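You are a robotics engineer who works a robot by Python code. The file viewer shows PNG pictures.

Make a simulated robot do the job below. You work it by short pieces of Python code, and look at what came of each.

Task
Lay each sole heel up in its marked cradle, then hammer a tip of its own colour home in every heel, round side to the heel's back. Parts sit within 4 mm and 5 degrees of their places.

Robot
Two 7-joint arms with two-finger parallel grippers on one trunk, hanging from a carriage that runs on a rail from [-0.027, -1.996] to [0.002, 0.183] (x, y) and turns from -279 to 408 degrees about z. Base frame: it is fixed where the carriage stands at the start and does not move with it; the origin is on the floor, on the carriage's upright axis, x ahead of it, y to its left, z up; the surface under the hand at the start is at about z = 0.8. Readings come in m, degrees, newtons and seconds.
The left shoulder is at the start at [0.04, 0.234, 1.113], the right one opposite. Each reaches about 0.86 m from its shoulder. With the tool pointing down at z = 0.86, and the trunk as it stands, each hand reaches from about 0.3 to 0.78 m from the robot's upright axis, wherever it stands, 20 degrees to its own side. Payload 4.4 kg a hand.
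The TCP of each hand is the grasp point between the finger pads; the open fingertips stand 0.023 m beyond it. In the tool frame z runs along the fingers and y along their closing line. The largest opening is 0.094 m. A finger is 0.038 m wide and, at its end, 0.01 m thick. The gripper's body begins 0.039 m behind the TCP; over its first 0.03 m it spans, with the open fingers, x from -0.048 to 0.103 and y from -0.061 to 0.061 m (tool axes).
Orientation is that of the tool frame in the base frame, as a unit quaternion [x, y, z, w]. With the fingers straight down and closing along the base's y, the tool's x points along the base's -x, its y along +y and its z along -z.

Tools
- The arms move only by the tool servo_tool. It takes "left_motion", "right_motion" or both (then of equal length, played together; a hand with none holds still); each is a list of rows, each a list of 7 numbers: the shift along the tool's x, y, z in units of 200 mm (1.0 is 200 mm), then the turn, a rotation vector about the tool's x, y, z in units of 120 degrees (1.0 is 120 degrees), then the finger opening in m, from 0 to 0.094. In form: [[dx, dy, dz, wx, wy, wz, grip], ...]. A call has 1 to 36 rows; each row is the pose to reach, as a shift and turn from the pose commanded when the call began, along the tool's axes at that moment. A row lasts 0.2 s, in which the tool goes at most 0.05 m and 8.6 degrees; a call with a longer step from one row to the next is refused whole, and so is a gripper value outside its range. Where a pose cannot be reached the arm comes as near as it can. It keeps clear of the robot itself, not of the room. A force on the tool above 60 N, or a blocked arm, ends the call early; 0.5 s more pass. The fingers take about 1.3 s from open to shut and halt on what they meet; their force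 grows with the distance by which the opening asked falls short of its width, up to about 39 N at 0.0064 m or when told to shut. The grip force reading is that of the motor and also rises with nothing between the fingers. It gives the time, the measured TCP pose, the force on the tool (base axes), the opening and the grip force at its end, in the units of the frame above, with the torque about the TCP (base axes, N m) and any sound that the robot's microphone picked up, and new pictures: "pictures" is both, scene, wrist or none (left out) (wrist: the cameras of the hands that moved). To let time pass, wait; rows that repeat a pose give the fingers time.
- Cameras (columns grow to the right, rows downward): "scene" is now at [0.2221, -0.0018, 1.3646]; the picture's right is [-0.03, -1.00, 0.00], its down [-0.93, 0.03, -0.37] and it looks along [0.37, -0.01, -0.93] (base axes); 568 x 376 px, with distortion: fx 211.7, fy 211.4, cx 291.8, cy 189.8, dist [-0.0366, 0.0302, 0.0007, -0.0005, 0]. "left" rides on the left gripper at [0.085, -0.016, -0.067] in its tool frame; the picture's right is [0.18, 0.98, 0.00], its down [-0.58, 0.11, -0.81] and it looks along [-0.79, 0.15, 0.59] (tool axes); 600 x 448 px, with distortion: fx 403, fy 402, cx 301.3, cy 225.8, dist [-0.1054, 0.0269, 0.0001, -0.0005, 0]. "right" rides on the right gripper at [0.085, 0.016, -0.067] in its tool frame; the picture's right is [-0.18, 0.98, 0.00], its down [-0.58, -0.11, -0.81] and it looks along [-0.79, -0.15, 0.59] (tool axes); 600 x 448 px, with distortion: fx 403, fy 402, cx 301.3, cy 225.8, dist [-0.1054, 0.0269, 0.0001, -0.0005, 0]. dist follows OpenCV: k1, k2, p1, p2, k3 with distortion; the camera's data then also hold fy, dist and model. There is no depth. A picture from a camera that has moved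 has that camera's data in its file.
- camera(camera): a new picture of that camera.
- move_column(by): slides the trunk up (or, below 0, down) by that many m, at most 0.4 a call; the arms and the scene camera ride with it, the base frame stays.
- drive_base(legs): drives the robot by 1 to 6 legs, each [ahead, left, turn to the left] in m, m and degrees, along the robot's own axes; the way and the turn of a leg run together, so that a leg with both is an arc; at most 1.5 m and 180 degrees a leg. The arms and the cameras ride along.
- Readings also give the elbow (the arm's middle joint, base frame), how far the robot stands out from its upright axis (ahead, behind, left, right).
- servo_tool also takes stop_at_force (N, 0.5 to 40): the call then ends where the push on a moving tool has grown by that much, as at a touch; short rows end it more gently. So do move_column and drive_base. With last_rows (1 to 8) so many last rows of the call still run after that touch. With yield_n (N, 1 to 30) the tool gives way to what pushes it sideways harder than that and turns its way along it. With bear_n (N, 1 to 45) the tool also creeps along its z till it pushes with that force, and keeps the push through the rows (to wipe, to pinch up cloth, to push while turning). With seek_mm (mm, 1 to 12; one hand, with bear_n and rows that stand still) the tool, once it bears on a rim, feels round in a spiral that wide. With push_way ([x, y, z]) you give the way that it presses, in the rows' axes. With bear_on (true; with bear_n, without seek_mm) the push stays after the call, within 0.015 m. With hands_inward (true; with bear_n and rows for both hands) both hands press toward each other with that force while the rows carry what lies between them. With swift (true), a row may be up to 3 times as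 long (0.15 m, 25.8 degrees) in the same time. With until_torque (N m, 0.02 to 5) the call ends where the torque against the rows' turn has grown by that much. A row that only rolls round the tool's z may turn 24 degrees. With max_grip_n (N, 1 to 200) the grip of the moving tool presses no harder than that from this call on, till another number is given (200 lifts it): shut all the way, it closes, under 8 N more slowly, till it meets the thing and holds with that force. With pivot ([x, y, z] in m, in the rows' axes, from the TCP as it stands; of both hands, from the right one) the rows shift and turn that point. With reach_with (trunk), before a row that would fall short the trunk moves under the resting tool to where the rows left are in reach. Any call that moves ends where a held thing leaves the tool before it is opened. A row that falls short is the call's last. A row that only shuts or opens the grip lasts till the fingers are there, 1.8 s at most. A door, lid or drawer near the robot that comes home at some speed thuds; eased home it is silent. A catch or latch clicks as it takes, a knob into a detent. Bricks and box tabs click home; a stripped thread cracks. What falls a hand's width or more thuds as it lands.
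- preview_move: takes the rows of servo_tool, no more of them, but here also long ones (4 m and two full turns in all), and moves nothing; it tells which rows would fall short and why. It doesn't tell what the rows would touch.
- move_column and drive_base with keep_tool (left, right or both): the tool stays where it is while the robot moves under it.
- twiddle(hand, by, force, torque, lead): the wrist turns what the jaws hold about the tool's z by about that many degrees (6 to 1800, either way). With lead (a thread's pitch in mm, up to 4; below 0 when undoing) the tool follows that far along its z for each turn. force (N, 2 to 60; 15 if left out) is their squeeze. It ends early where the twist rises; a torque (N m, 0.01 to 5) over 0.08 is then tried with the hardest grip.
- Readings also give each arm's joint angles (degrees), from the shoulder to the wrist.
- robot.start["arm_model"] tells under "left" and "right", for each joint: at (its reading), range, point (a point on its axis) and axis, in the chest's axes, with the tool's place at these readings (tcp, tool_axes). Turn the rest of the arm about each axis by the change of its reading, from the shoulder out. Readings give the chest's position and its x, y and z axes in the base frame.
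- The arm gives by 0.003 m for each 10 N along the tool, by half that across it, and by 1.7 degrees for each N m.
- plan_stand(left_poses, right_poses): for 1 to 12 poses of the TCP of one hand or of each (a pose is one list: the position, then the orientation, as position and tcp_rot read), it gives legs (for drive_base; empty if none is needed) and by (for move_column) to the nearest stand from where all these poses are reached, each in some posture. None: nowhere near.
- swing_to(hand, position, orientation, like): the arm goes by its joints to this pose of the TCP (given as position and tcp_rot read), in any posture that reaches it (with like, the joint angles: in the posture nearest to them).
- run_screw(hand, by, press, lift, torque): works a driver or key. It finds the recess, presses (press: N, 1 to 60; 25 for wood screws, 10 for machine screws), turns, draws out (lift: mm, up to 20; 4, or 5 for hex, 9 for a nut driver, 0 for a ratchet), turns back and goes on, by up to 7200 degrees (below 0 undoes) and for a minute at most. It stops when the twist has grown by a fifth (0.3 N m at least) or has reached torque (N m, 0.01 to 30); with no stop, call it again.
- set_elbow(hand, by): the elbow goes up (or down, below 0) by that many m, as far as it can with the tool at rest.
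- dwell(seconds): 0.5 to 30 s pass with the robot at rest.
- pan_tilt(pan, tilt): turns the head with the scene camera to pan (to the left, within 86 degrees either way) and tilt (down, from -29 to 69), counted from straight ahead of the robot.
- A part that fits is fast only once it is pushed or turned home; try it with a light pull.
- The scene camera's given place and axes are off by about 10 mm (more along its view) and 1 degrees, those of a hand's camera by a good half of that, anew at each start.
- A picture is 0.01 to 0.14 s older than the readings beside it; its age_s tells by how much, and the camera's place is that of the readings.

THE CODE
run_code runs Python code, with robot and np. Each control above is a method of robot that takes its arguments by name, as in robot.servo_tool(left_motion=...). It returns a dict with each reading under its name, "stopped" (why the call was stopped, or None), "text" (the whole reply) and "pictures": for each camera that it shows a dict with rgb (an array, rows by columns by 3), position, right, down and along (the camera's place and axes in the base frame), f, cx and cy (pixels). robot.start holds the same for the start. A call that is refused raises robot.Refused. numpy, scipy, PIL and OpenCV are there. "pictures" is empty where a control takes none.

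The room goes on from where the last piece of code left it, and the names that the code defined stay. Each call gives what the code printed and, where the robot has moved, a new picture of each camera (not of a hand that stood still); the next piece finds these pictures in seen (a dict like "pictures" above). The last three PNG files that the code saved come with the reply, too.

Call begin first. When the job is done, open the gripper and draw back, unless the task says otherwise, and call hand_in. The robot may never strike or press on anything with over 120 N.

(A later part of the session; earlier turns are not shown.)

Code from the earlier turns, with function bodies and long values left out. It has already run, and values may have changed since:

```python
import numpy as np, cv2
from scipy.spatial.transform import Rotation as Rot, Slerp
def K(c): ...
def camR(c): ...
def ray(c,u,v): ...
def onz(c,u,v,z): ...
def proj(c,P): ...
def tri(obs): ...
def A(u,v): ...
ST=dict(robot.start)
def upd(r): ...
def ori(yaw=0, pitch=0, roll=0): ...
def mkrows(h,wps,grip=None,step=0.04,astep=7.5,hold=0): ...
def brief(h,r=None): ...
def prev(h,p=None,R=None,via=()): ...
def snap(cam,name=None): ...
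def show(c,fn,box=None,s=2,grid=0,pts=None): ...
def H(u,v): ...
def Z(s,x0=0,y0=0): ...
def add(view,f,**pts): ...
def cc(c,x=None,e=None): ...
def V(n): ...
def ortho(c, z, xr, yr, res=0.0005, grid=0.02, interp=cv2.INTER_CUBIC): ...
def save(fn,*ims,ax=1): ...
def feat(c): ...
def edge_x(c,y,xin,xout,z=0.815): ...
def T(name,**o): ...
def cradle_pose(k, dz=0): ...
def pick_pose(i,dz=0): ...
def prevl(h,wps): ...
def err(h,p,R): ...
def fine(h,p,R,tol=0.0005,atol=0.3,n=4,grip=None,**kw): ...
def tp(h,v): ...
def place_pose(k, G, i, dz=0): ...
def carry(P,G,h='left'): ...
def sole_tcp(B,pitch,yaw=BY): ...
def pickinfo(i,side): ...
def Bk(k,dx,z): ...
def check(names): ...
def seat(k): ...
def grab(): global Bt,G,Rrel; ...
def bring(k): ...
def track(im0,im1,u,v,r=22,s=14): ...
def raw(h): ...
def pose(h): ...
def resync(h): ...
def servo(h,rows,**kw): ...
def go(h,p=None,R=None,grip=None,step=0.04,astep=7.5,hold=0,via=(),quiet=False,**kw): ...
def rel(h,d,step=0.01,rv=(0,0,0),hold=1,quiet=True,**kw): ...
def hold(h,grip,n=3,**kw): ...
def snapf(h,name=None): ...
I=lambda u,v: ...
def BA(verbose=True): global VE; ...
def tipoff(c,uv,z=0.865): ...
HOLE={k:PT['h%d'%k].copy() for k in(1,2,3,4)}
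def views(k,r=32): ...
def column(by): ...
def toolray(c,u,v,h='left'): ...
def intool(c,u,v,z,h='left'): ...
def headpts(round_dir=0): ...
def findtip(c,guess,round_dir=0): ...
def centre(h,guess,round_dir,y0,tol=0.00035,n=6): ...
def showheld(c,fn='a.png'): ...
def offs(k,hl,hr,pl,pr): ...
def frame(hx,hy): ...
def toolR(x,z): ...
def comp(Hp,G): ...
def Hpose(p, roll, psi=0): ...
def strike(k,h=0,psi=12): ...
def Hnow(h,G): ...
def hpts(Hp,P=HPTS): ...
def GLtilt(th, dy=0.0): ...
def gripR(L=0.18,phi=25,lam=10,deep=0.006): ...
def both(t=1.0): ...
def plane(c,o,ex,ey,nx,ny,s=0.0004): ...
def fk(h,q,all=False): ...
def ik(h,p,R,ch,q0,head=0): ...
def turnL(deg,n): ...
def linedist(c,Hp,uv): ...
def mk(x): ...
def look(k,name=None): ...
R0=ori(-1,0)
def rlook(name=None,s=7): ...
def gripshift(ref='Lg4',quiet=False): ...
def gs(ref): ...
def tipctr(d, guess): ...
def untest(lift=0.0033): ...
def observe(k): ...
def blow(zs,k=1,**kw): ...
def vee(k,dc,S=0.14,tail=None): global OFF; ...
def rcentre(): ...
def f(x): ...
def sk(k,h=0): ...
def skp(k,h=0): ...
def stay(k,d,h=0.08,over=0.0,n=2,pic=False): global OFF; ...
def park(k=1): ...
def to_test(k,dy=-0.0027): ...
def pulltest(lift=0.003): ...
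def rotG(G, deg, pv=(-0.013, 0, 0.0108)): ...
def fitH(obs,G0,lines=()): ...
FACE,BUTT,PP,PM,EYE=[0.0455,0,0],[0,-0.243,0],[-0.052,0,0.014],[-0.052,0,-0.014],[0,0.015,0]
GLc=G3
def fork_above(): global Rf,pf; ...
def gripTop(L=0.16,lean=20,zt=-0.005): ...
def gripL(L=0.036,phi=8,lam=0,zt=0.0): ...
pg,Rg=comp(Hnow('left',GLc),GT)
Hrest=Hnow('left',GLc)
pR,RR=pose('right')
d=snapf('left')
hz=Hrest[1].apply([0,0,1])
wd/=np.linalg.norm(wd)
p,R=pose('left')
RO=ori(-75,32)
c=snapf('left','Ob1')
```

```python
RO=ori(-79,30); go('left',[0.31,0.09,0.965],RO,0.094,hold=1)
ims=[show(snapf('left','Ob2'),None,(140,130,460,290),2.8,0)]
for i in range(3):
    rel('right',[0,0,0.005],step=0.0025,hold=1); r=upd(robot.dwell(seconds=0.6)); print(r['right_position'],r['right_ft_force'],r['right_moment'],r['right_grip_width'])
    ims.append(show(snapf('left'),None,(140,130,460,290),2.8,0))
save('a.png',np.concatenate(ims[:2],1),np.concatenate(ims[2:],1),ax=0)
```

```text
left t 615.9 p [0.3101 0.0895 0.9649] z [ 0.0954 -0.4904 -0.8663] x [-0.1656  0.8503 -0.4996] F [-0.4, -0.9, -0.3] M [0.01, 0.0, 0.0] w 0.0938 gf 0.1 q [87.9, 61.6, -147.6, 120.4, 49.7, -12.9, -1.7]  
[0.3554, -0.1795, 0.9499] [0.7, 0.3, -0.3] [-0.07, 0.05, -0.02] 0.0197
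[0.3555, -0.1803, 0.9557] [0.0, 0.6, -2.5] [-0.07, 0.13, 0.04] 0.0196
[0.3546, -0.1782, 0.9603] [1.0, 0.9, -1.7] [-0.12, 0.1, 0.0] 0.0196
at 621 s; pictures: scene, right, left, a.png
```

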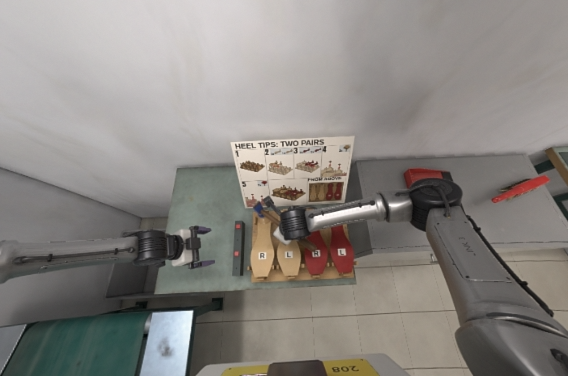

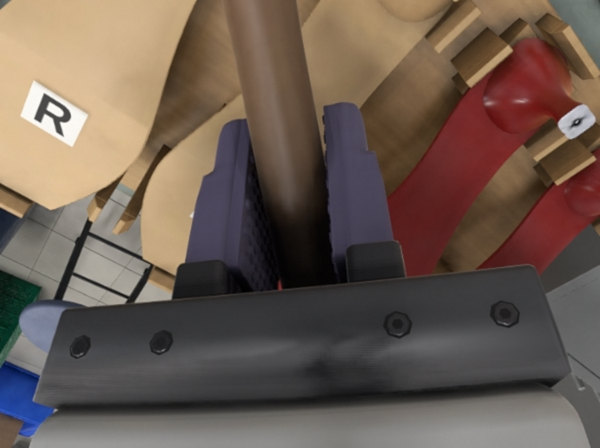

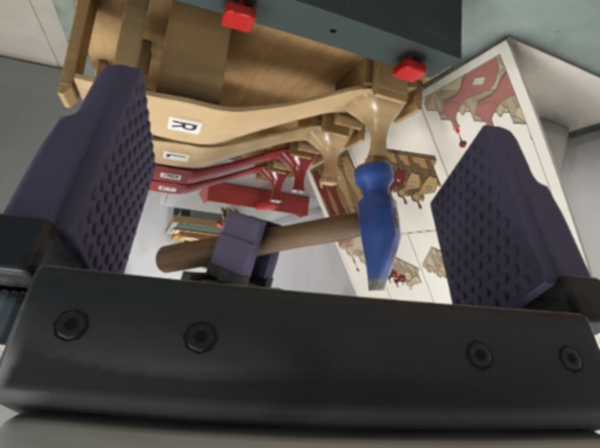

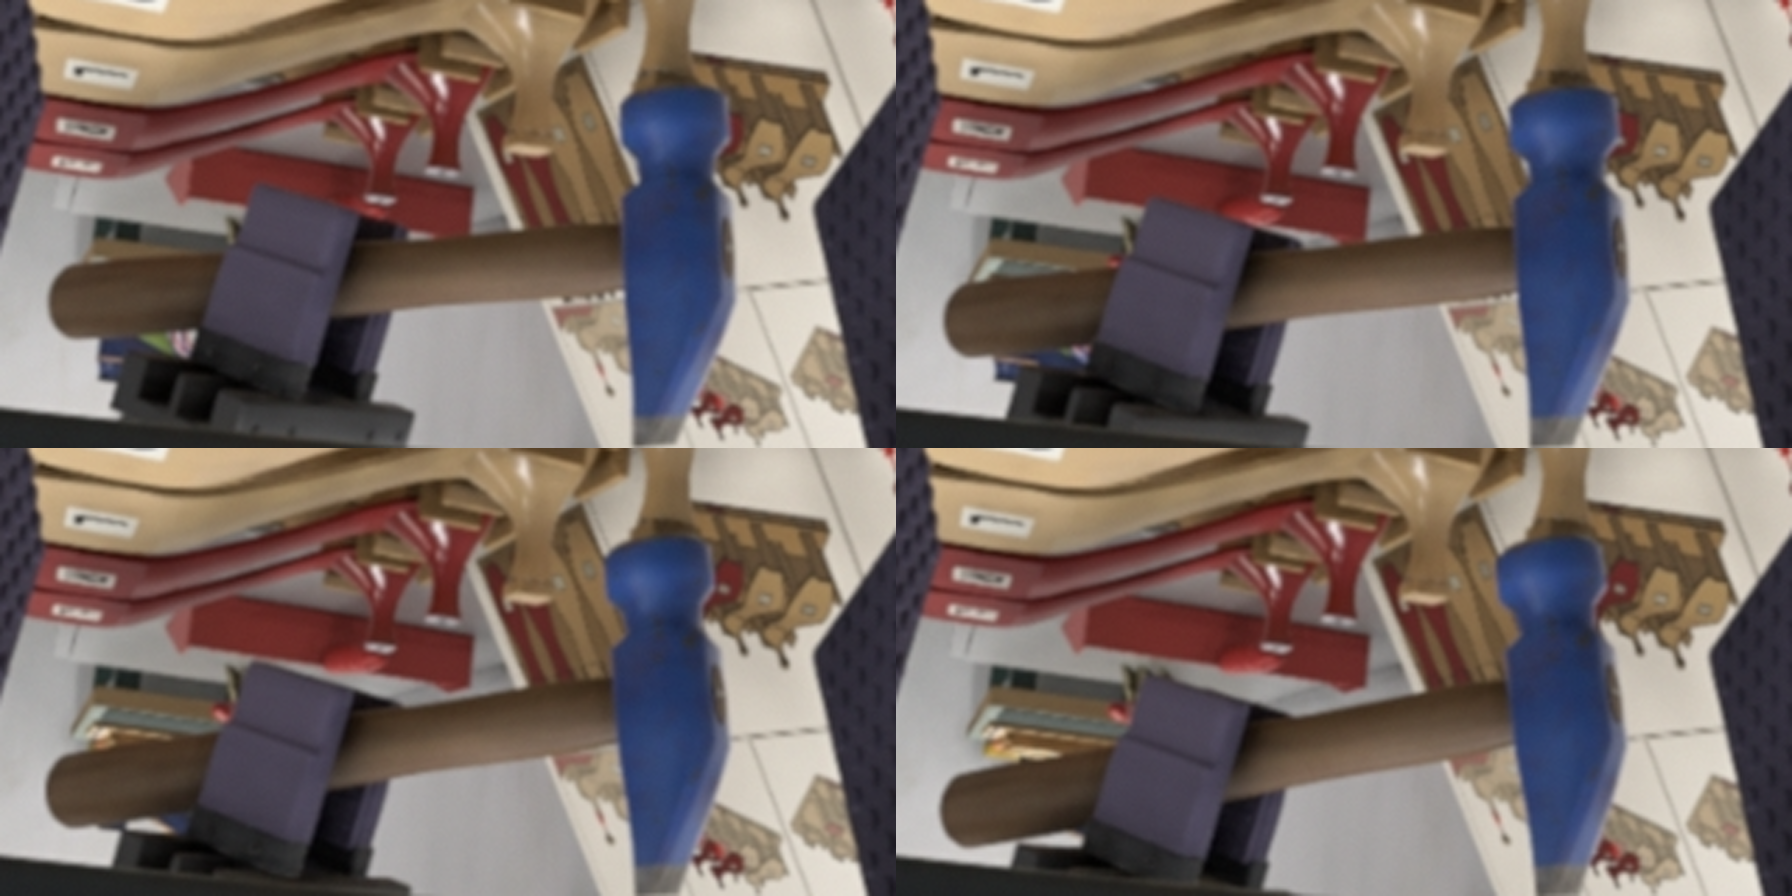

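```python
def rturn(deg,pv,n=3):
    rows=[[0,0,0,0,deg*(i+1)/n/120,0,0.0] for i in range(n)]; rows.append(rows[-1]); return servo('right',rows,pivot=list(pv))
def rread():
    r=upd(robot.dwell(seconds=0.6)); R=pose('right')[1]; print(r['right_position'],r['right_ft_force'],'Mt',np.round(R.inv().apply(r['right_moment']),2),r['right_grip_width']); return r
go('left',[0.31,0.09,0.985],RO,0.094,hold=0,quiet=True)
p,R=pose('right'); rturn(6,R.inv().apply(np.array([0.431,-0.093,0.89])-p)); rread()
ims=[show(snapf('left'),None,(140,110,460,290),2.8,0)]
for i in range(3):
    rturn(2.5,[-0.017,0,-0.011]); r=rread(); ims.append(show(snapf('left'),None,(140,110,460,290),2.8,0))
save('a.png',np.concatenate(ims[:2],1),np.concatenate(ims[2:],1),ax=0)
```

```text
[0.3503, -0.1832, 0.9485] [-0.6, 0.2, -1.4] Mt [-0.01 -0.03 -0.05] 0.0196
[0.349, -0.1845, 0.9489] [0.5, 0.6, -1.5] Mt [ 0.03 -0.13 -0.  ] 0.0196
[0.3514, -0.1839, 0.9499] [-0.3, 0.9, -1.7] Mt [ 0.06 -0.1  -0.08] 0.0196
[0.3515, -0.1838, 0.9505] [-0.5, 0.2, -1.4] Mt [ 0.04 -0.11 -0.08] 0.0196
at 628 s; pictures: scene, right, left, a.png
```

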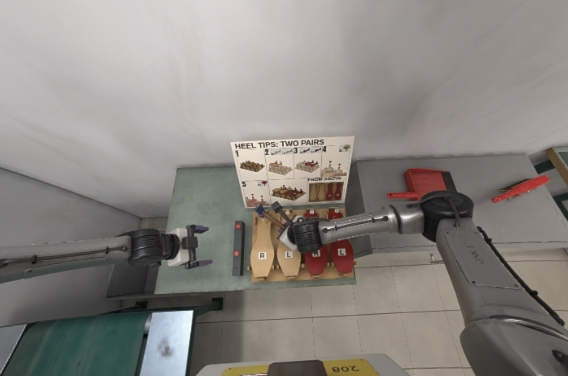

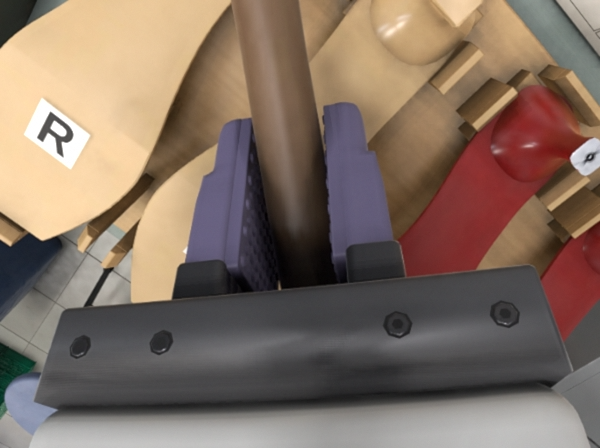

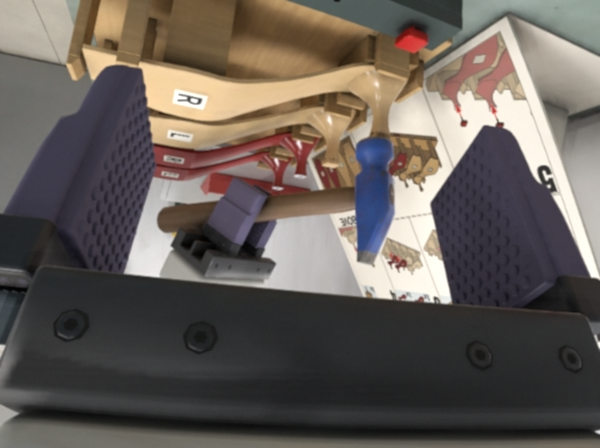

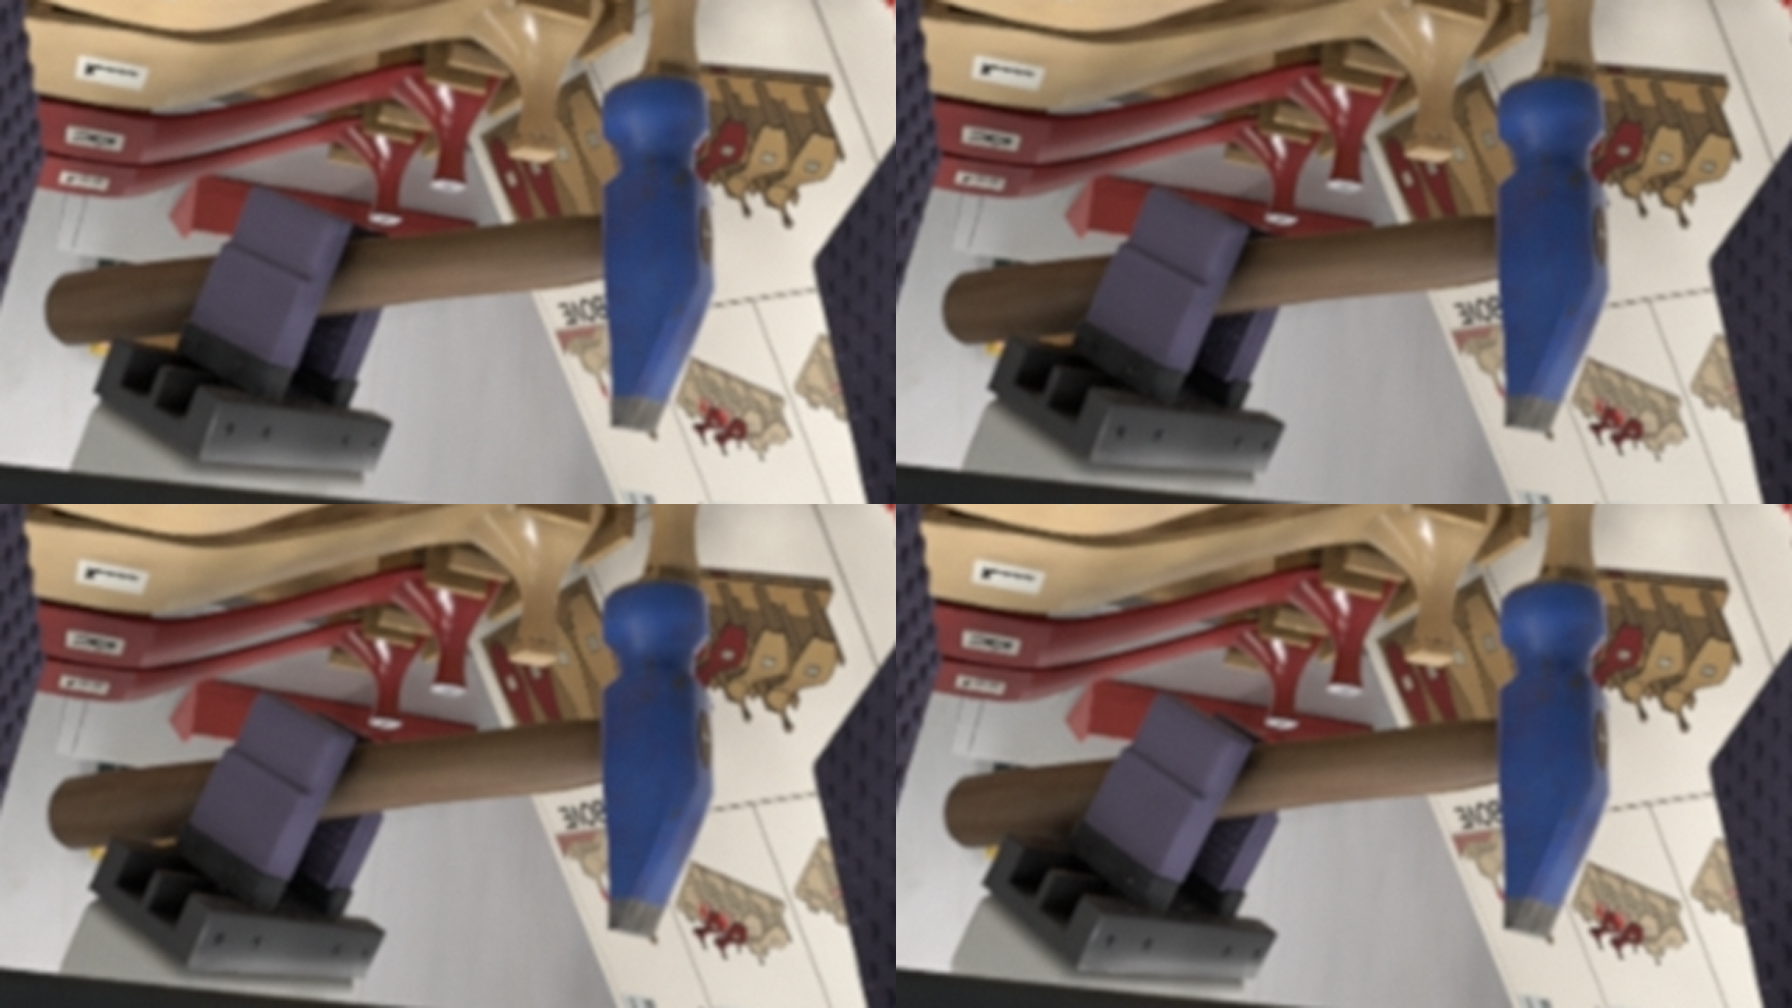

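```python
ims=[]
for i in range(4):
    rturn(2.0,[-0.017,0,-0.011]); r=rread(); ims.append(show(snapf('left'),None,(140,110,460,290),2.8,0))
    if r['right_ft_force'][2]<-3.8: break
while len(ims)<4: ims.append(ims[-1]*0)
save('a.png',np.concatenate(ims[:2],1),np.concatenate(ims[2:],1),ax=0)
```

```text
[0.3505, -0.185, 0.9505] [-0.2, -0.4, -5.0] Mt [-0.02 -0.48 -0.02] 0.0196
at 629 s; pictures: scene, a.png
```

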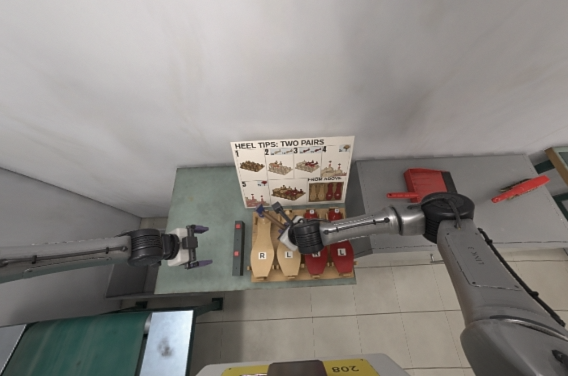

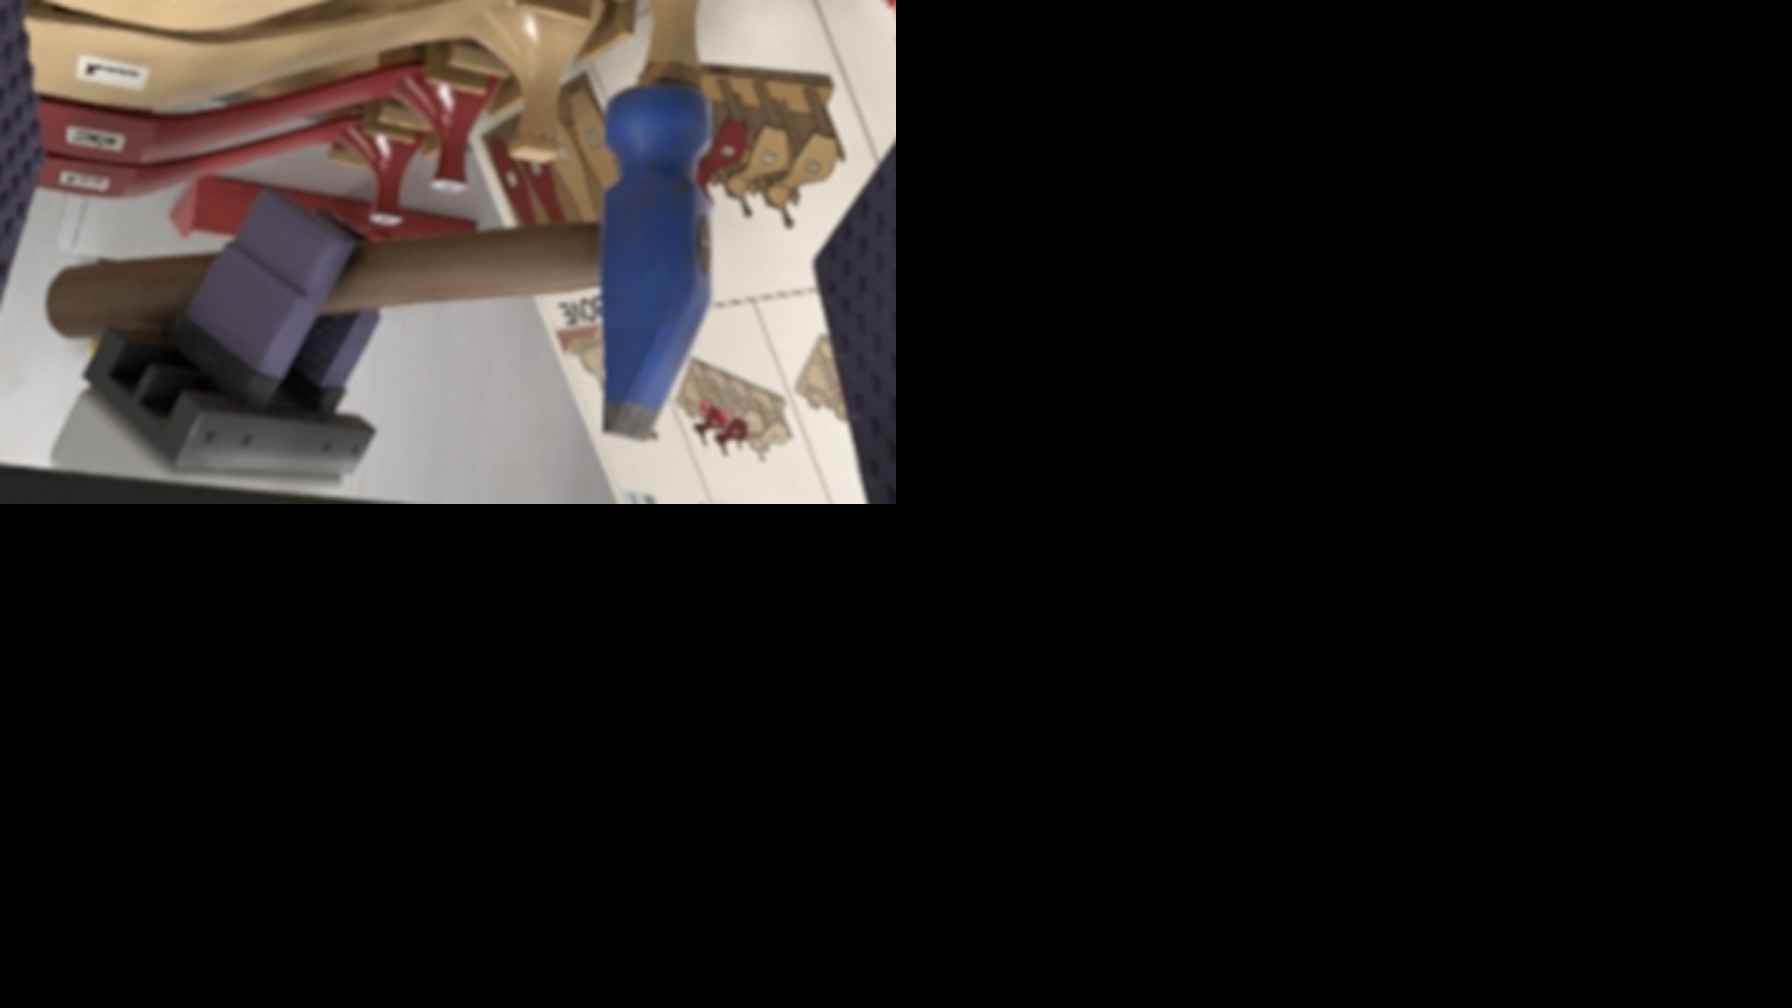

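```python
c0=snapf('left','Ob3'); upd(robot.dwell(seconds=6)); r=rread(); c1=snapf('left','Ob4'); s=snap('scene','Sc7'); d=snapf('right','Rg9')
GRc=gripTop(0.125+0.002,33,-0.0015)
Hr=Hnow('right',GRc); HP=np.array([FACE,BUTT,PP,PM,EYE,[0,-0.06,0]])
print(hpts(Hr,HP[:2]))
save('a.png',show(c0,None,(335,105,415,185),8,10),show(c1,None,(335,105,415,185),8,10,np.r_[proj(c1,HOLE[1]+[0,0,0.005]),proj(c1,hpts(Hr,HP[:1]))]))
save('b.png',show(c1,None,(140,110,460,290),3.2,20,proj(c1,hpts(Hr,HP)))[:576],show(s,None,(240,180,336,276),6,20,proj(s,hpts(Hr,HP))))
```

```text
[0.3505, -0.1849, 0.9505] [0.1, -0.6, -5.4] Mt [-0.01 -0.47  0.01] 0.0195
[[ 0.4294 -0.0904  0.8969]
 [ 0.2761 -0.2729  0.9623]]
at 636 s; pictures: scene, a.png, b.png
```

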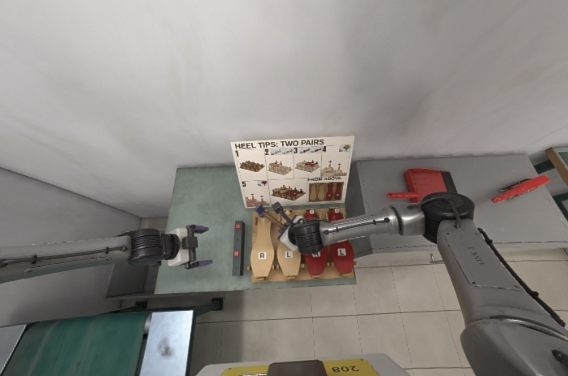

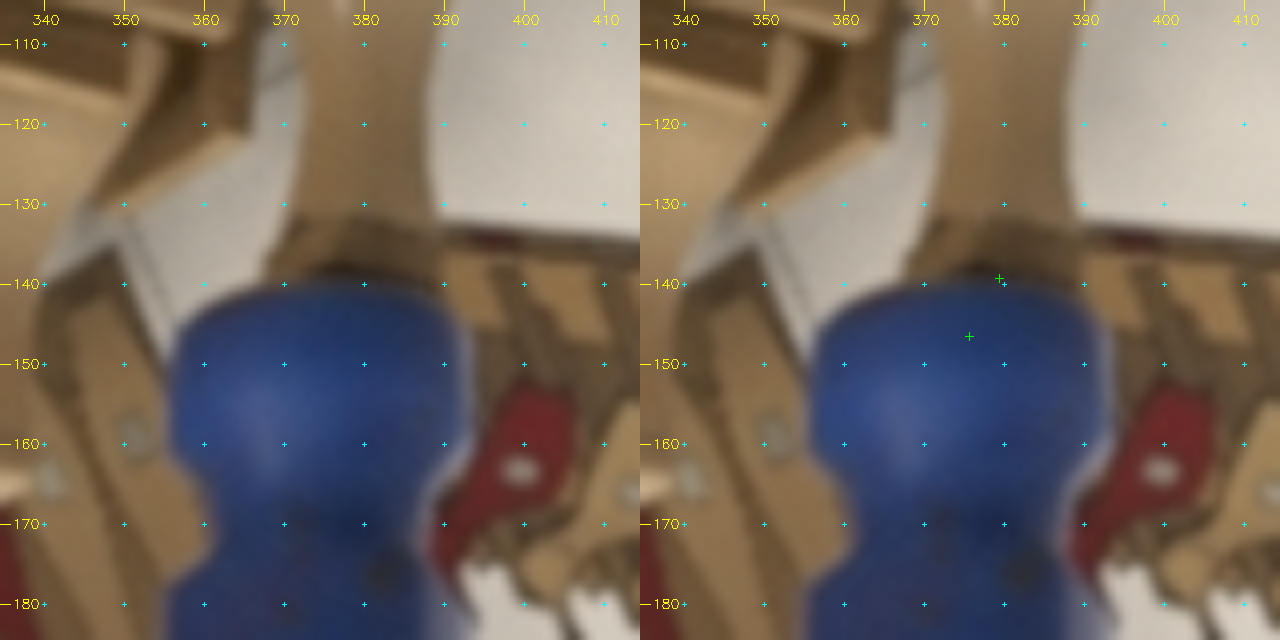

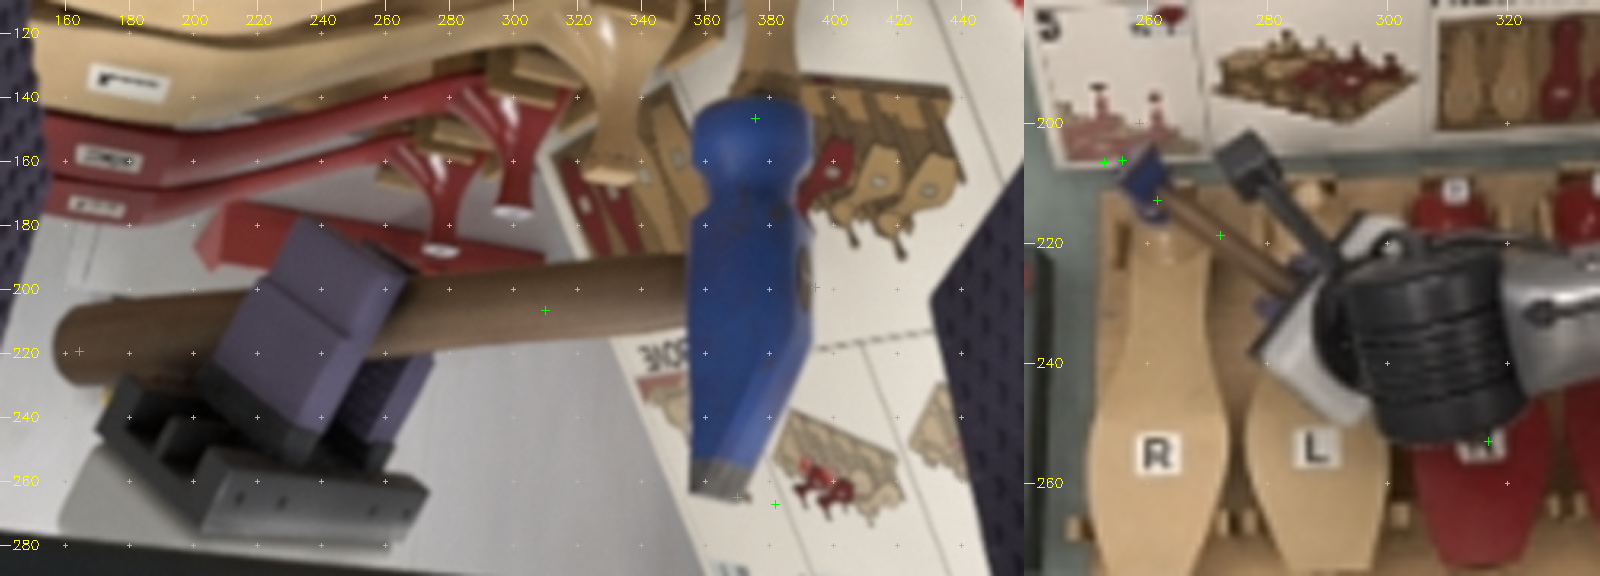

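```python
PP,PM=[-0.052,-0.010,0.014],[-0.052,-0.010,-0.014]
PSI=86; UP=6; RX=np.zeros(3)
def rk(k,h=0):
    p,R=comp(sk(k,h),GRc); return p+RX,R
prevl('right',[(pose('right')[0]+[0,0,0.04],pose('right')[1]),rk(1,0.04),rk(1,0.25),rk(1,-0.03),rk(1,0.1),rk(4,0.1),rk(4,0.25),rk(4,-0.03)])
print(rk(1))
```

```text
right right hand would fall short: row 7, 8 (row 7: joint 4 at its end (1 is at the shoulder); short by 0.144 m and 0.0 degrees; another posture of the arm reaches the last pose; with reach_with the robot looks for a place from which the rows are in reach)
(array([ 0.312 , -0.0992,  0.947 ]), Rotation.from_matrix(array([[ 0.8888,  0.0698,  0.4529],
                            [ 0.0622, -0.9976,  0.0317],
                            [ 0.454 , -0.    , -0.891 ]])))
at 636 s; pictures: scene
```

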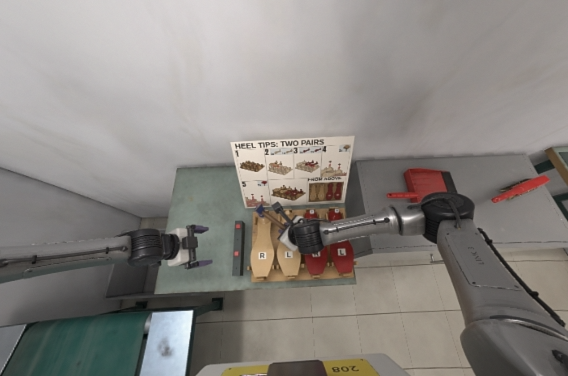

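```python
p,R=pose('right')
go('right',*rk(1,0.02),via=[(p+[0,0,0.04],R),rk(1,0.04)],step=0.015,astep=4,hold=1)
RO=ori(-88,30); go('left',[0.35,0.11,0.975],RO,0.094,hold=1,quiet=True)
c0=snapf('left'); d=snapf('right'); s=snap('scene')
r=rel('right',[0,0,-0.026],step=0.002,hold=0,stop_at_force=2.5,quiet=False)
c1=snapf('left','Ob5'); Hr=Hnow('right',GRc); HP=np.array([FACE,BUTT,PP,PM,EYE,[0,-0.06,0]]); print(hpts(Hr,HP[:2]))
save('a.png',show(c1,None,(140,110,460,290),3.2,20,np.r_[proj(c1,hpts(Hr,HP)),proj(c1,HOLE[1]+[0,0,0.005])])[:576],show(snap('scene'),None,(220,180,316,276),6,20,proj(s,hpts(Hr,HP))))
```

```text
right t 639.9 p [ 0.3126 -0.0994  0.9676] z [ 0.4539  0.0342 -0.8904] x [0.8883 0.0616 0.4552] F [0.0, -0.1, -5.5] M [0.0, 0.5, -0.02] w 0.0197 gf 39.2 q [39.4, 5.6, -93.8, 106.4, 11.8, -97.5, -87.8]  
right t 643.7 p [ 0.3123 -0.0992  0.9509] z [ 0.4539  0.0342 -0.8904] x [0.8883 0.0616 0.4552] F [-0.9, 1.0, -3.6] M [-0.02, 0.4, 0.03] w 0.0197 gf 39.0 q [38.7, 5.6, -94.8, 104.3, 10.7, -95.3, -87.4] STOP stopped in row 12 (right hand): the force on the tool changed by as much as was asked; the commanded pose now lies on the row's line, as far along as the tool got
[[ 0.4329 -0.0905  0.8939]
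 [ 0.1965 -0.1074  0.9642]]
at 644 s; pictures: scene, right, left, a.png
```

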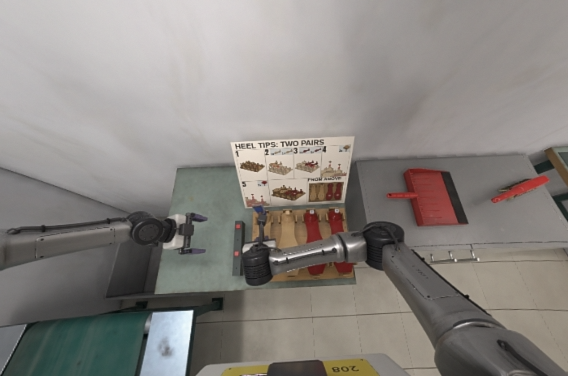

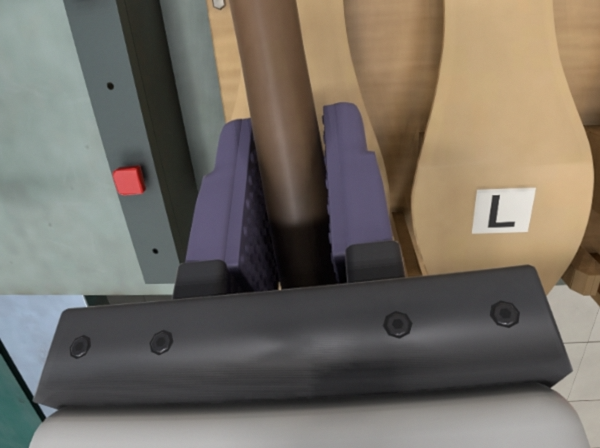

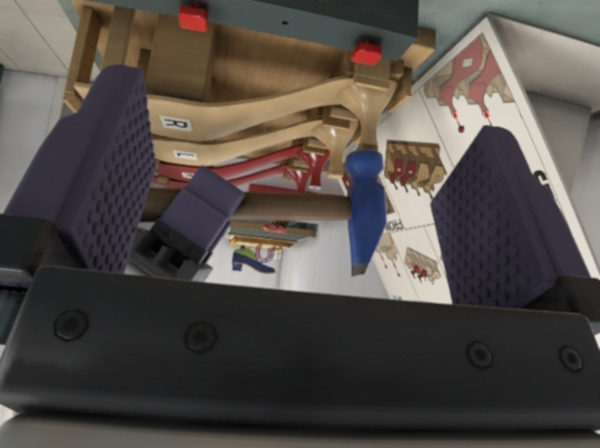

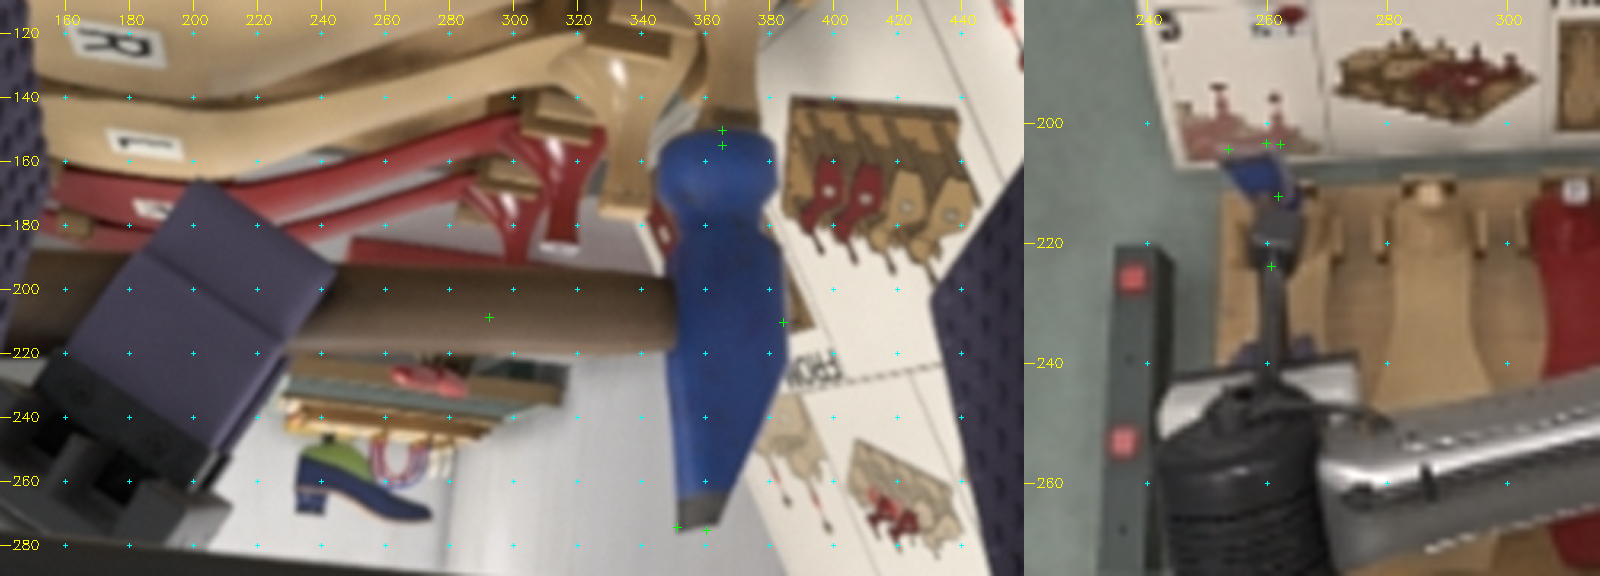

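```python
RX=np.array([0.0015,0,0.004])
def extra(r): return [l for l in r['text'].split('\n') if not l.startswith(('left_','right_','right joints','time','trunk','robot x','stands','chest','head pan','left joints'))]
def swing(k,zs,h=0.12,wind=0,rots=None):
    p0,R0_=rk(k,h); go('right',p0,R0_*Rot.from_euler('y',wind,degrees=True),step=0.025,astep=5,hold=1,quiet=True)
    p,R=pose('right'); rows=[]; t0=ST['time']
    rots=rots or [0]*len(zs)
    for z,a in zip(zs,rots):
        rows.append([*(R.inv().apply(rk(k,z)[0]-p)/0.2),*((R.inv()*R0_*Rot.from_euler('y',a,degrees=True)).as_rotvec(degrees=True)/120),0.0])
    r=servo('right',rows,swift=True); print('dur',round(ST['time']-t0,1),'z',round(r['right_position'][2]-rk(k,0)[0][2],4),'F',r['right_ft_force'],'w',r['right_grip_width'],extra(r),r['stopped'])
    return r
def rise(k,h=0.03): go('right',*rk(k,h),step=0.008,hold=1,quiet=True)
def side(k,s=4): 
    c=snapf('left'); u,v=np.round(proj(c,HOLE[k]+[0,0,0.005])[0]); return show(c,None,(u-70,v-60,u+40,v+110),s,20)
rise(1); a=side(1); snapf('right','Rh0')
r=swing(1,[-0.022,-0.012,-0.012]); b=side(1)
rise(1); c=side(1); save('a.png',a,b,c); rread()
```

```text
dur 0.9 z -0.009 F [-0.3, -1.0, -1.2] w 0.0197 [] None
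[0.314, -0.0987, 0.9807] [0.6, 0.4, -4.7] Mt [ 0.03 -0.51  0.02] 0.0197
at 649 s; pictures: scene, right, a.png
```

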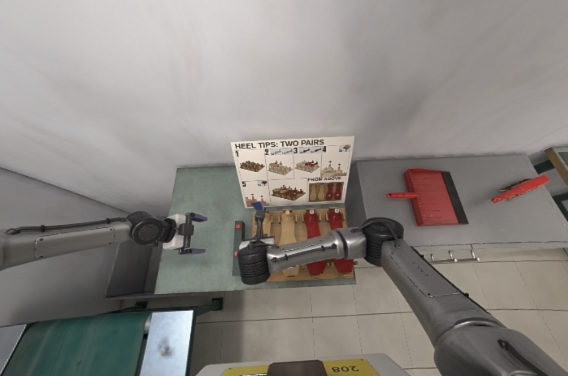

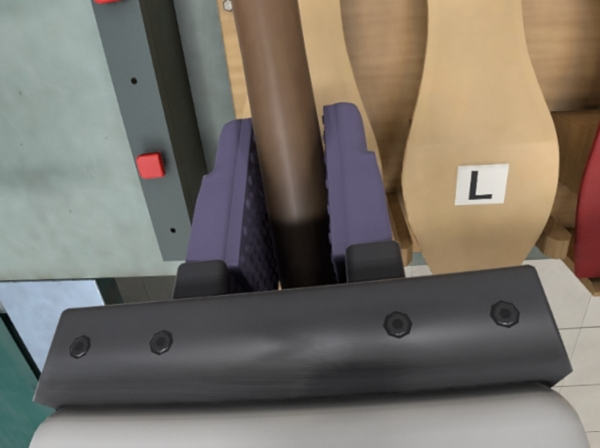

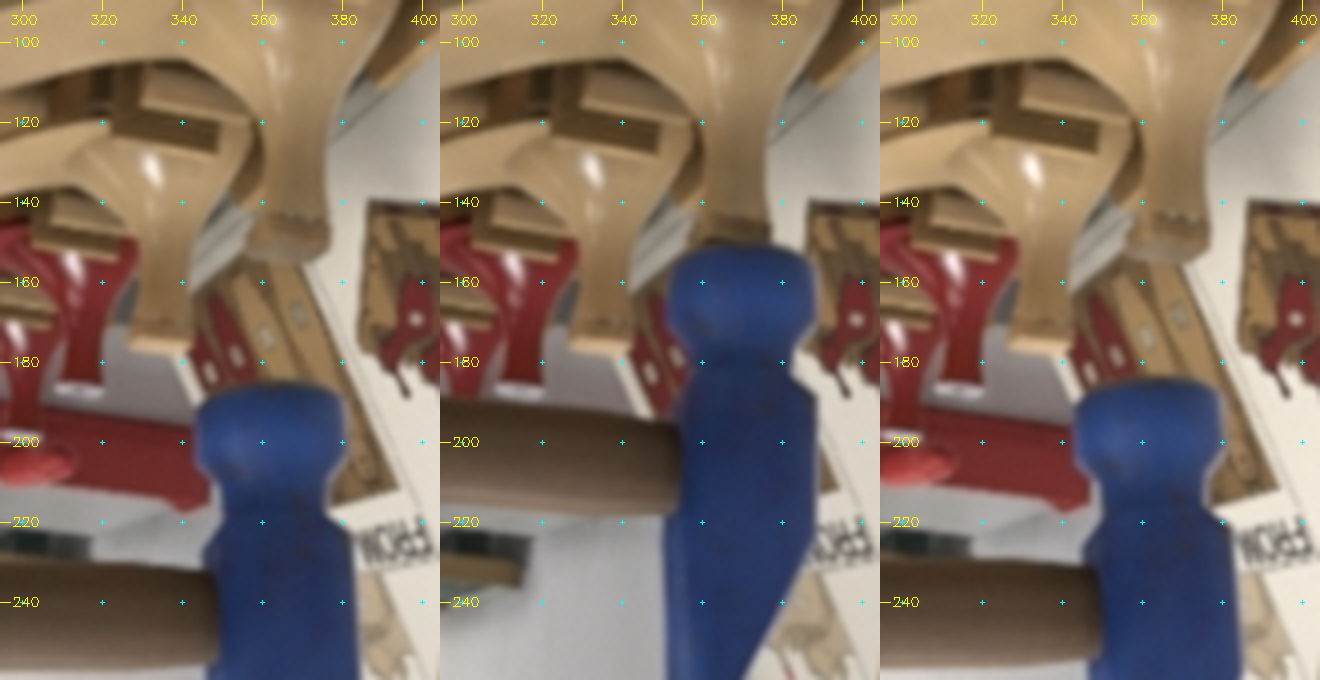

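```python
for i in range(5):
    r=swing(1,[-0.033,-0.012,-0.012],h=0.112)
    if i==0: b=side(1)
    rise(1,0.02)
    if r['stopped']: break
rise(1); c=side(1); save('a.png',a,b,c); rread()
```

```text
dur 0.9 z -0.007 F [0.7, 0.8, -1.5] w 0.0197 [] None
dur 1.0 z -0.0112 F [0.4, 1.1, -1.3] w 0.0197 [] None
dur 1.1 z -0.0089 F [-0.1, 0.3, -0.5] w 0.0197 [] None
dur 0.9 z -0.0125 F [0.8, 0.4, -1.1] w 0.0197 [] None
dur 1.0 z -0.0097 F [2.1, 0.6, -1.6] w 0.0196 [] None
[0.3125, -0.0996, 0.9796] [-0.4, -0.2, -4.4] Mt [-0.01 -0.5   0.01] 0.0196
at 670 s; pictures: scene, a.png
```

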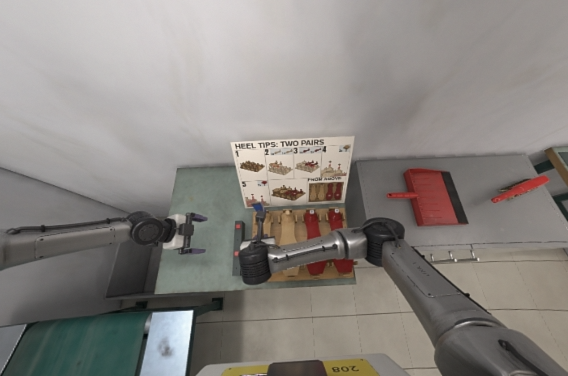

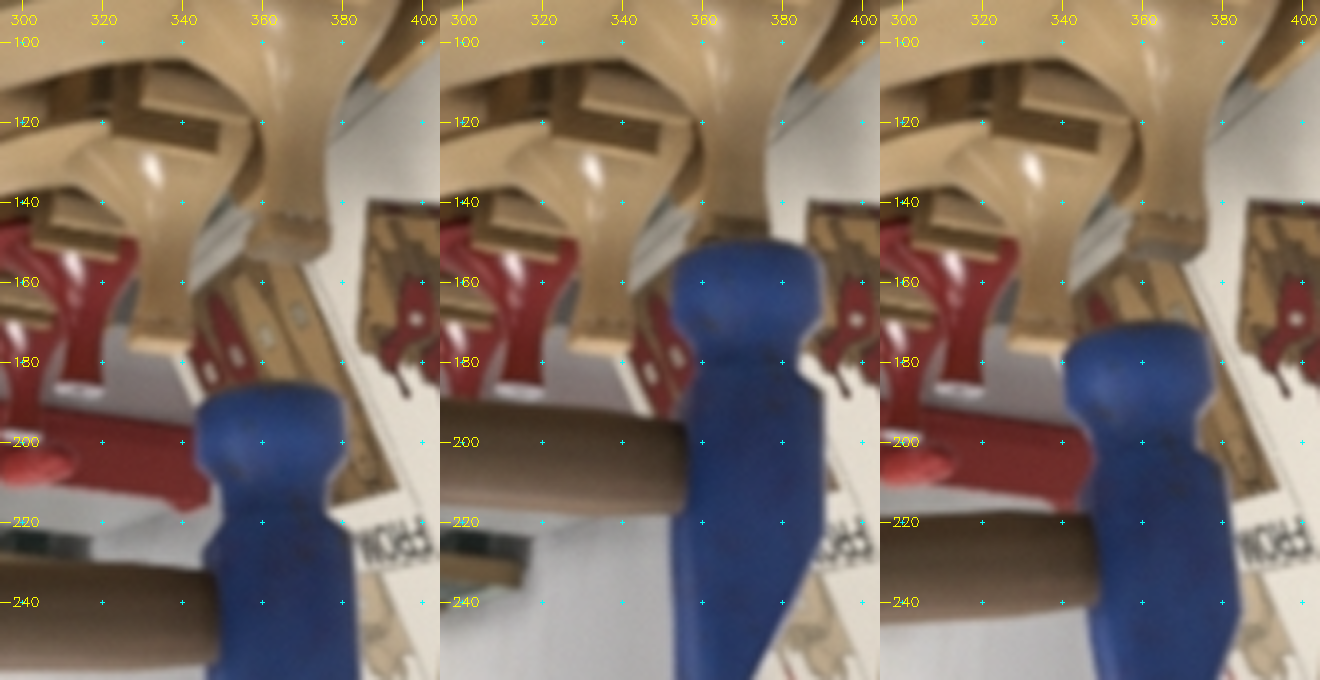

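```python
p,R=rk(1,0.075); RPARK=p+[0.02,-0.23,0]
prevl('right',[(p,R),(RPARK,R)])
go('right',RPARK,R,via=[(p,R)],step=0.02,hold=0)
prevl('left',[(np.array([0.40,0.02,0.99]),ori(-40,10)),(np.array([0.4326,-0.0915,0.95]),R0),(np.array([0.4326,-0.0915,0.909]),R0)])
go('left',[0.4326,-0.0915,0.935],R0,0.034,via=[([0.40,0.02,0.99],ori(-40,10)),([0.4326,-0.08,0.965],R0)],hold=1)
go('left',[0.4326,-0.0915,0.9092],R0,0.034,step=0.01,hold=1)
def llook(name=None,s=6):
    d=snapf('left',name); return show(d,None,(235,90,365,200),s,10)
c=snapf('left'); pL,RL=pose('left')
save('a.png',show(c,None,(235,90,365,200),7,10,proj(c,pL+RL.apply([[0,0.00085,0.0192]]))))
```

```text
right every row is in reach
right t 673.0 p [ 0.3331 -0.3287  1.0263] z [ 0.4521  0.0314 -0.8914] x [0.8893 0.0616 0.4532] F [-0.3, 0.2, -4.4] M [-0.07, 0.46, 0.0] w 0.0196 gf 38.9 q [44.0, 43.3, -88.7, 135.1, 18.0, -90.3, -93.9]  
left every row is in reach
left t 676.4 p [ 0.4319 -0.0914  0.9337] z [-0.0007  0.0007 -1.    ] x [-0.9998  0.0183  0.0007] F [-0.9, -1.1, -1.4] M [-0.04, -0.01, 0.02] w 0.0341 gf 0.0 q [65.1, 27.4, -107.1, 97.0, 62.3, -66.3, 78.1]  
left t 677.4 p [ 0.4326 -0.0915  0.9093] z [ 0.      0.0005 -1.    ] x [-0.9998  0.0181  0.    ] F [-0.3, 0.0, -0.7] M [0.02, -0.02, -0.01] w 0.0341 gf 0.1 q [63.0, 26.4, -107.4, 93.4, 61.2, -64.3, 76.6]
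at 677 s; pictures: scene, right, left, a.png
```

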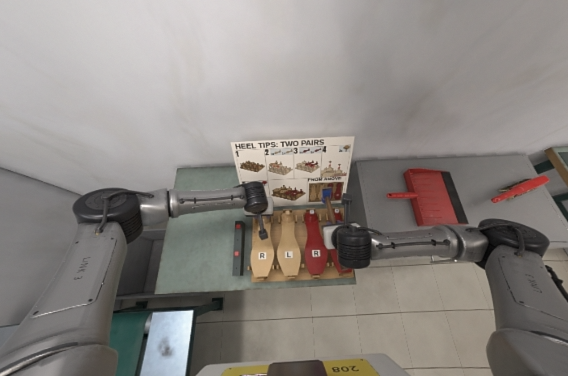

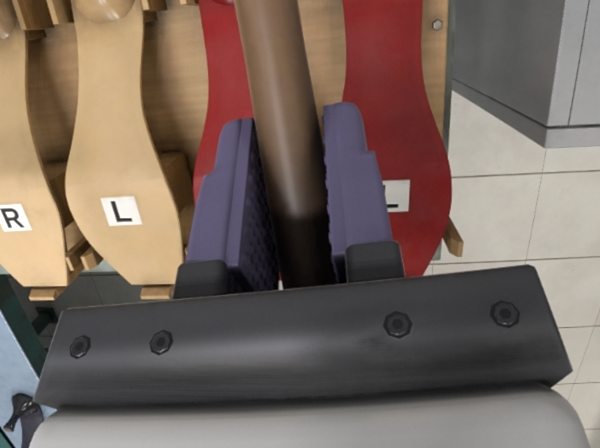

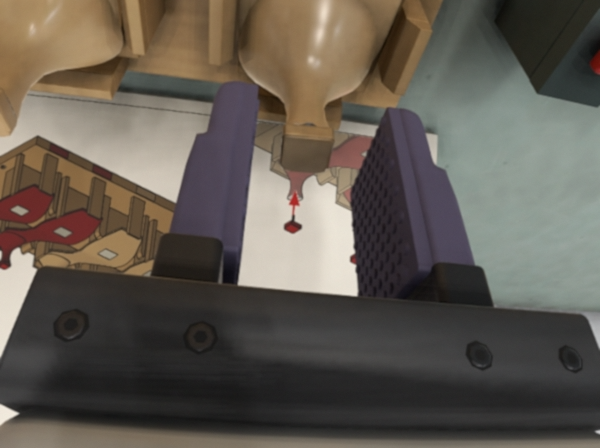

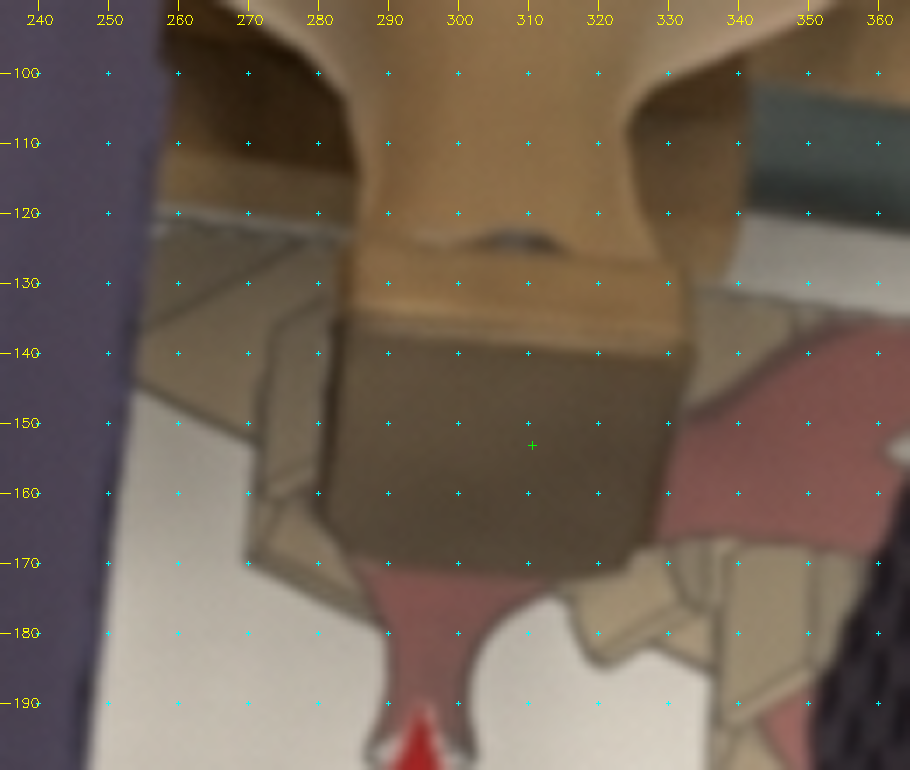

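```python
snapf('left','TL_turned')
rel('left',[0,-0.0012,0],step=0.001)
def lpull(lift=0.003):
    z=llook(None,4.5); hold('left',0.0,8,max_grip_n=10)
    a=llook('Pt0',4.5); z0=raw('left')[0][2]
    r=rel('left',[0,0,lift],step=0.0005,hold=2,quiet=False,stop_at_force=3); print('lifted',raw('left')[0][2]-z0)
    b=llook('Pt1',4.5); save('a.png',z,a,b)
lpull()
```

```text
left t 681.5 p [ 0.4328 -0.0926  0.9096] z [-0.0003  0.001  -1.    ] x [-0.9998  0.0187  0.0003] F [0.1, -0.1, 0.1] M [0.01, 0.04, -0.03] w 0.0146 gf 6.0 q [62.9, 26.2, -107.2, 93.2, 61.4, -64.5, 76.5]  
left t 683.5 p [ 0.4325 -0.0928  0.9125] z [-0.0006  0.0011 -1.    ] x [-0.9998  0.0189  0.0006] F [0.8, -0.3, -0.1] M [-0.02, -0.01, -0.01] w 0.0146 gf 6.0 q [63.1, 26.1, -107.1, 93.7, 61.3, -65.0, 76.9]  
lifted 0.0021999999999999797
at 684 s; pictures: scene, left, a.png
```

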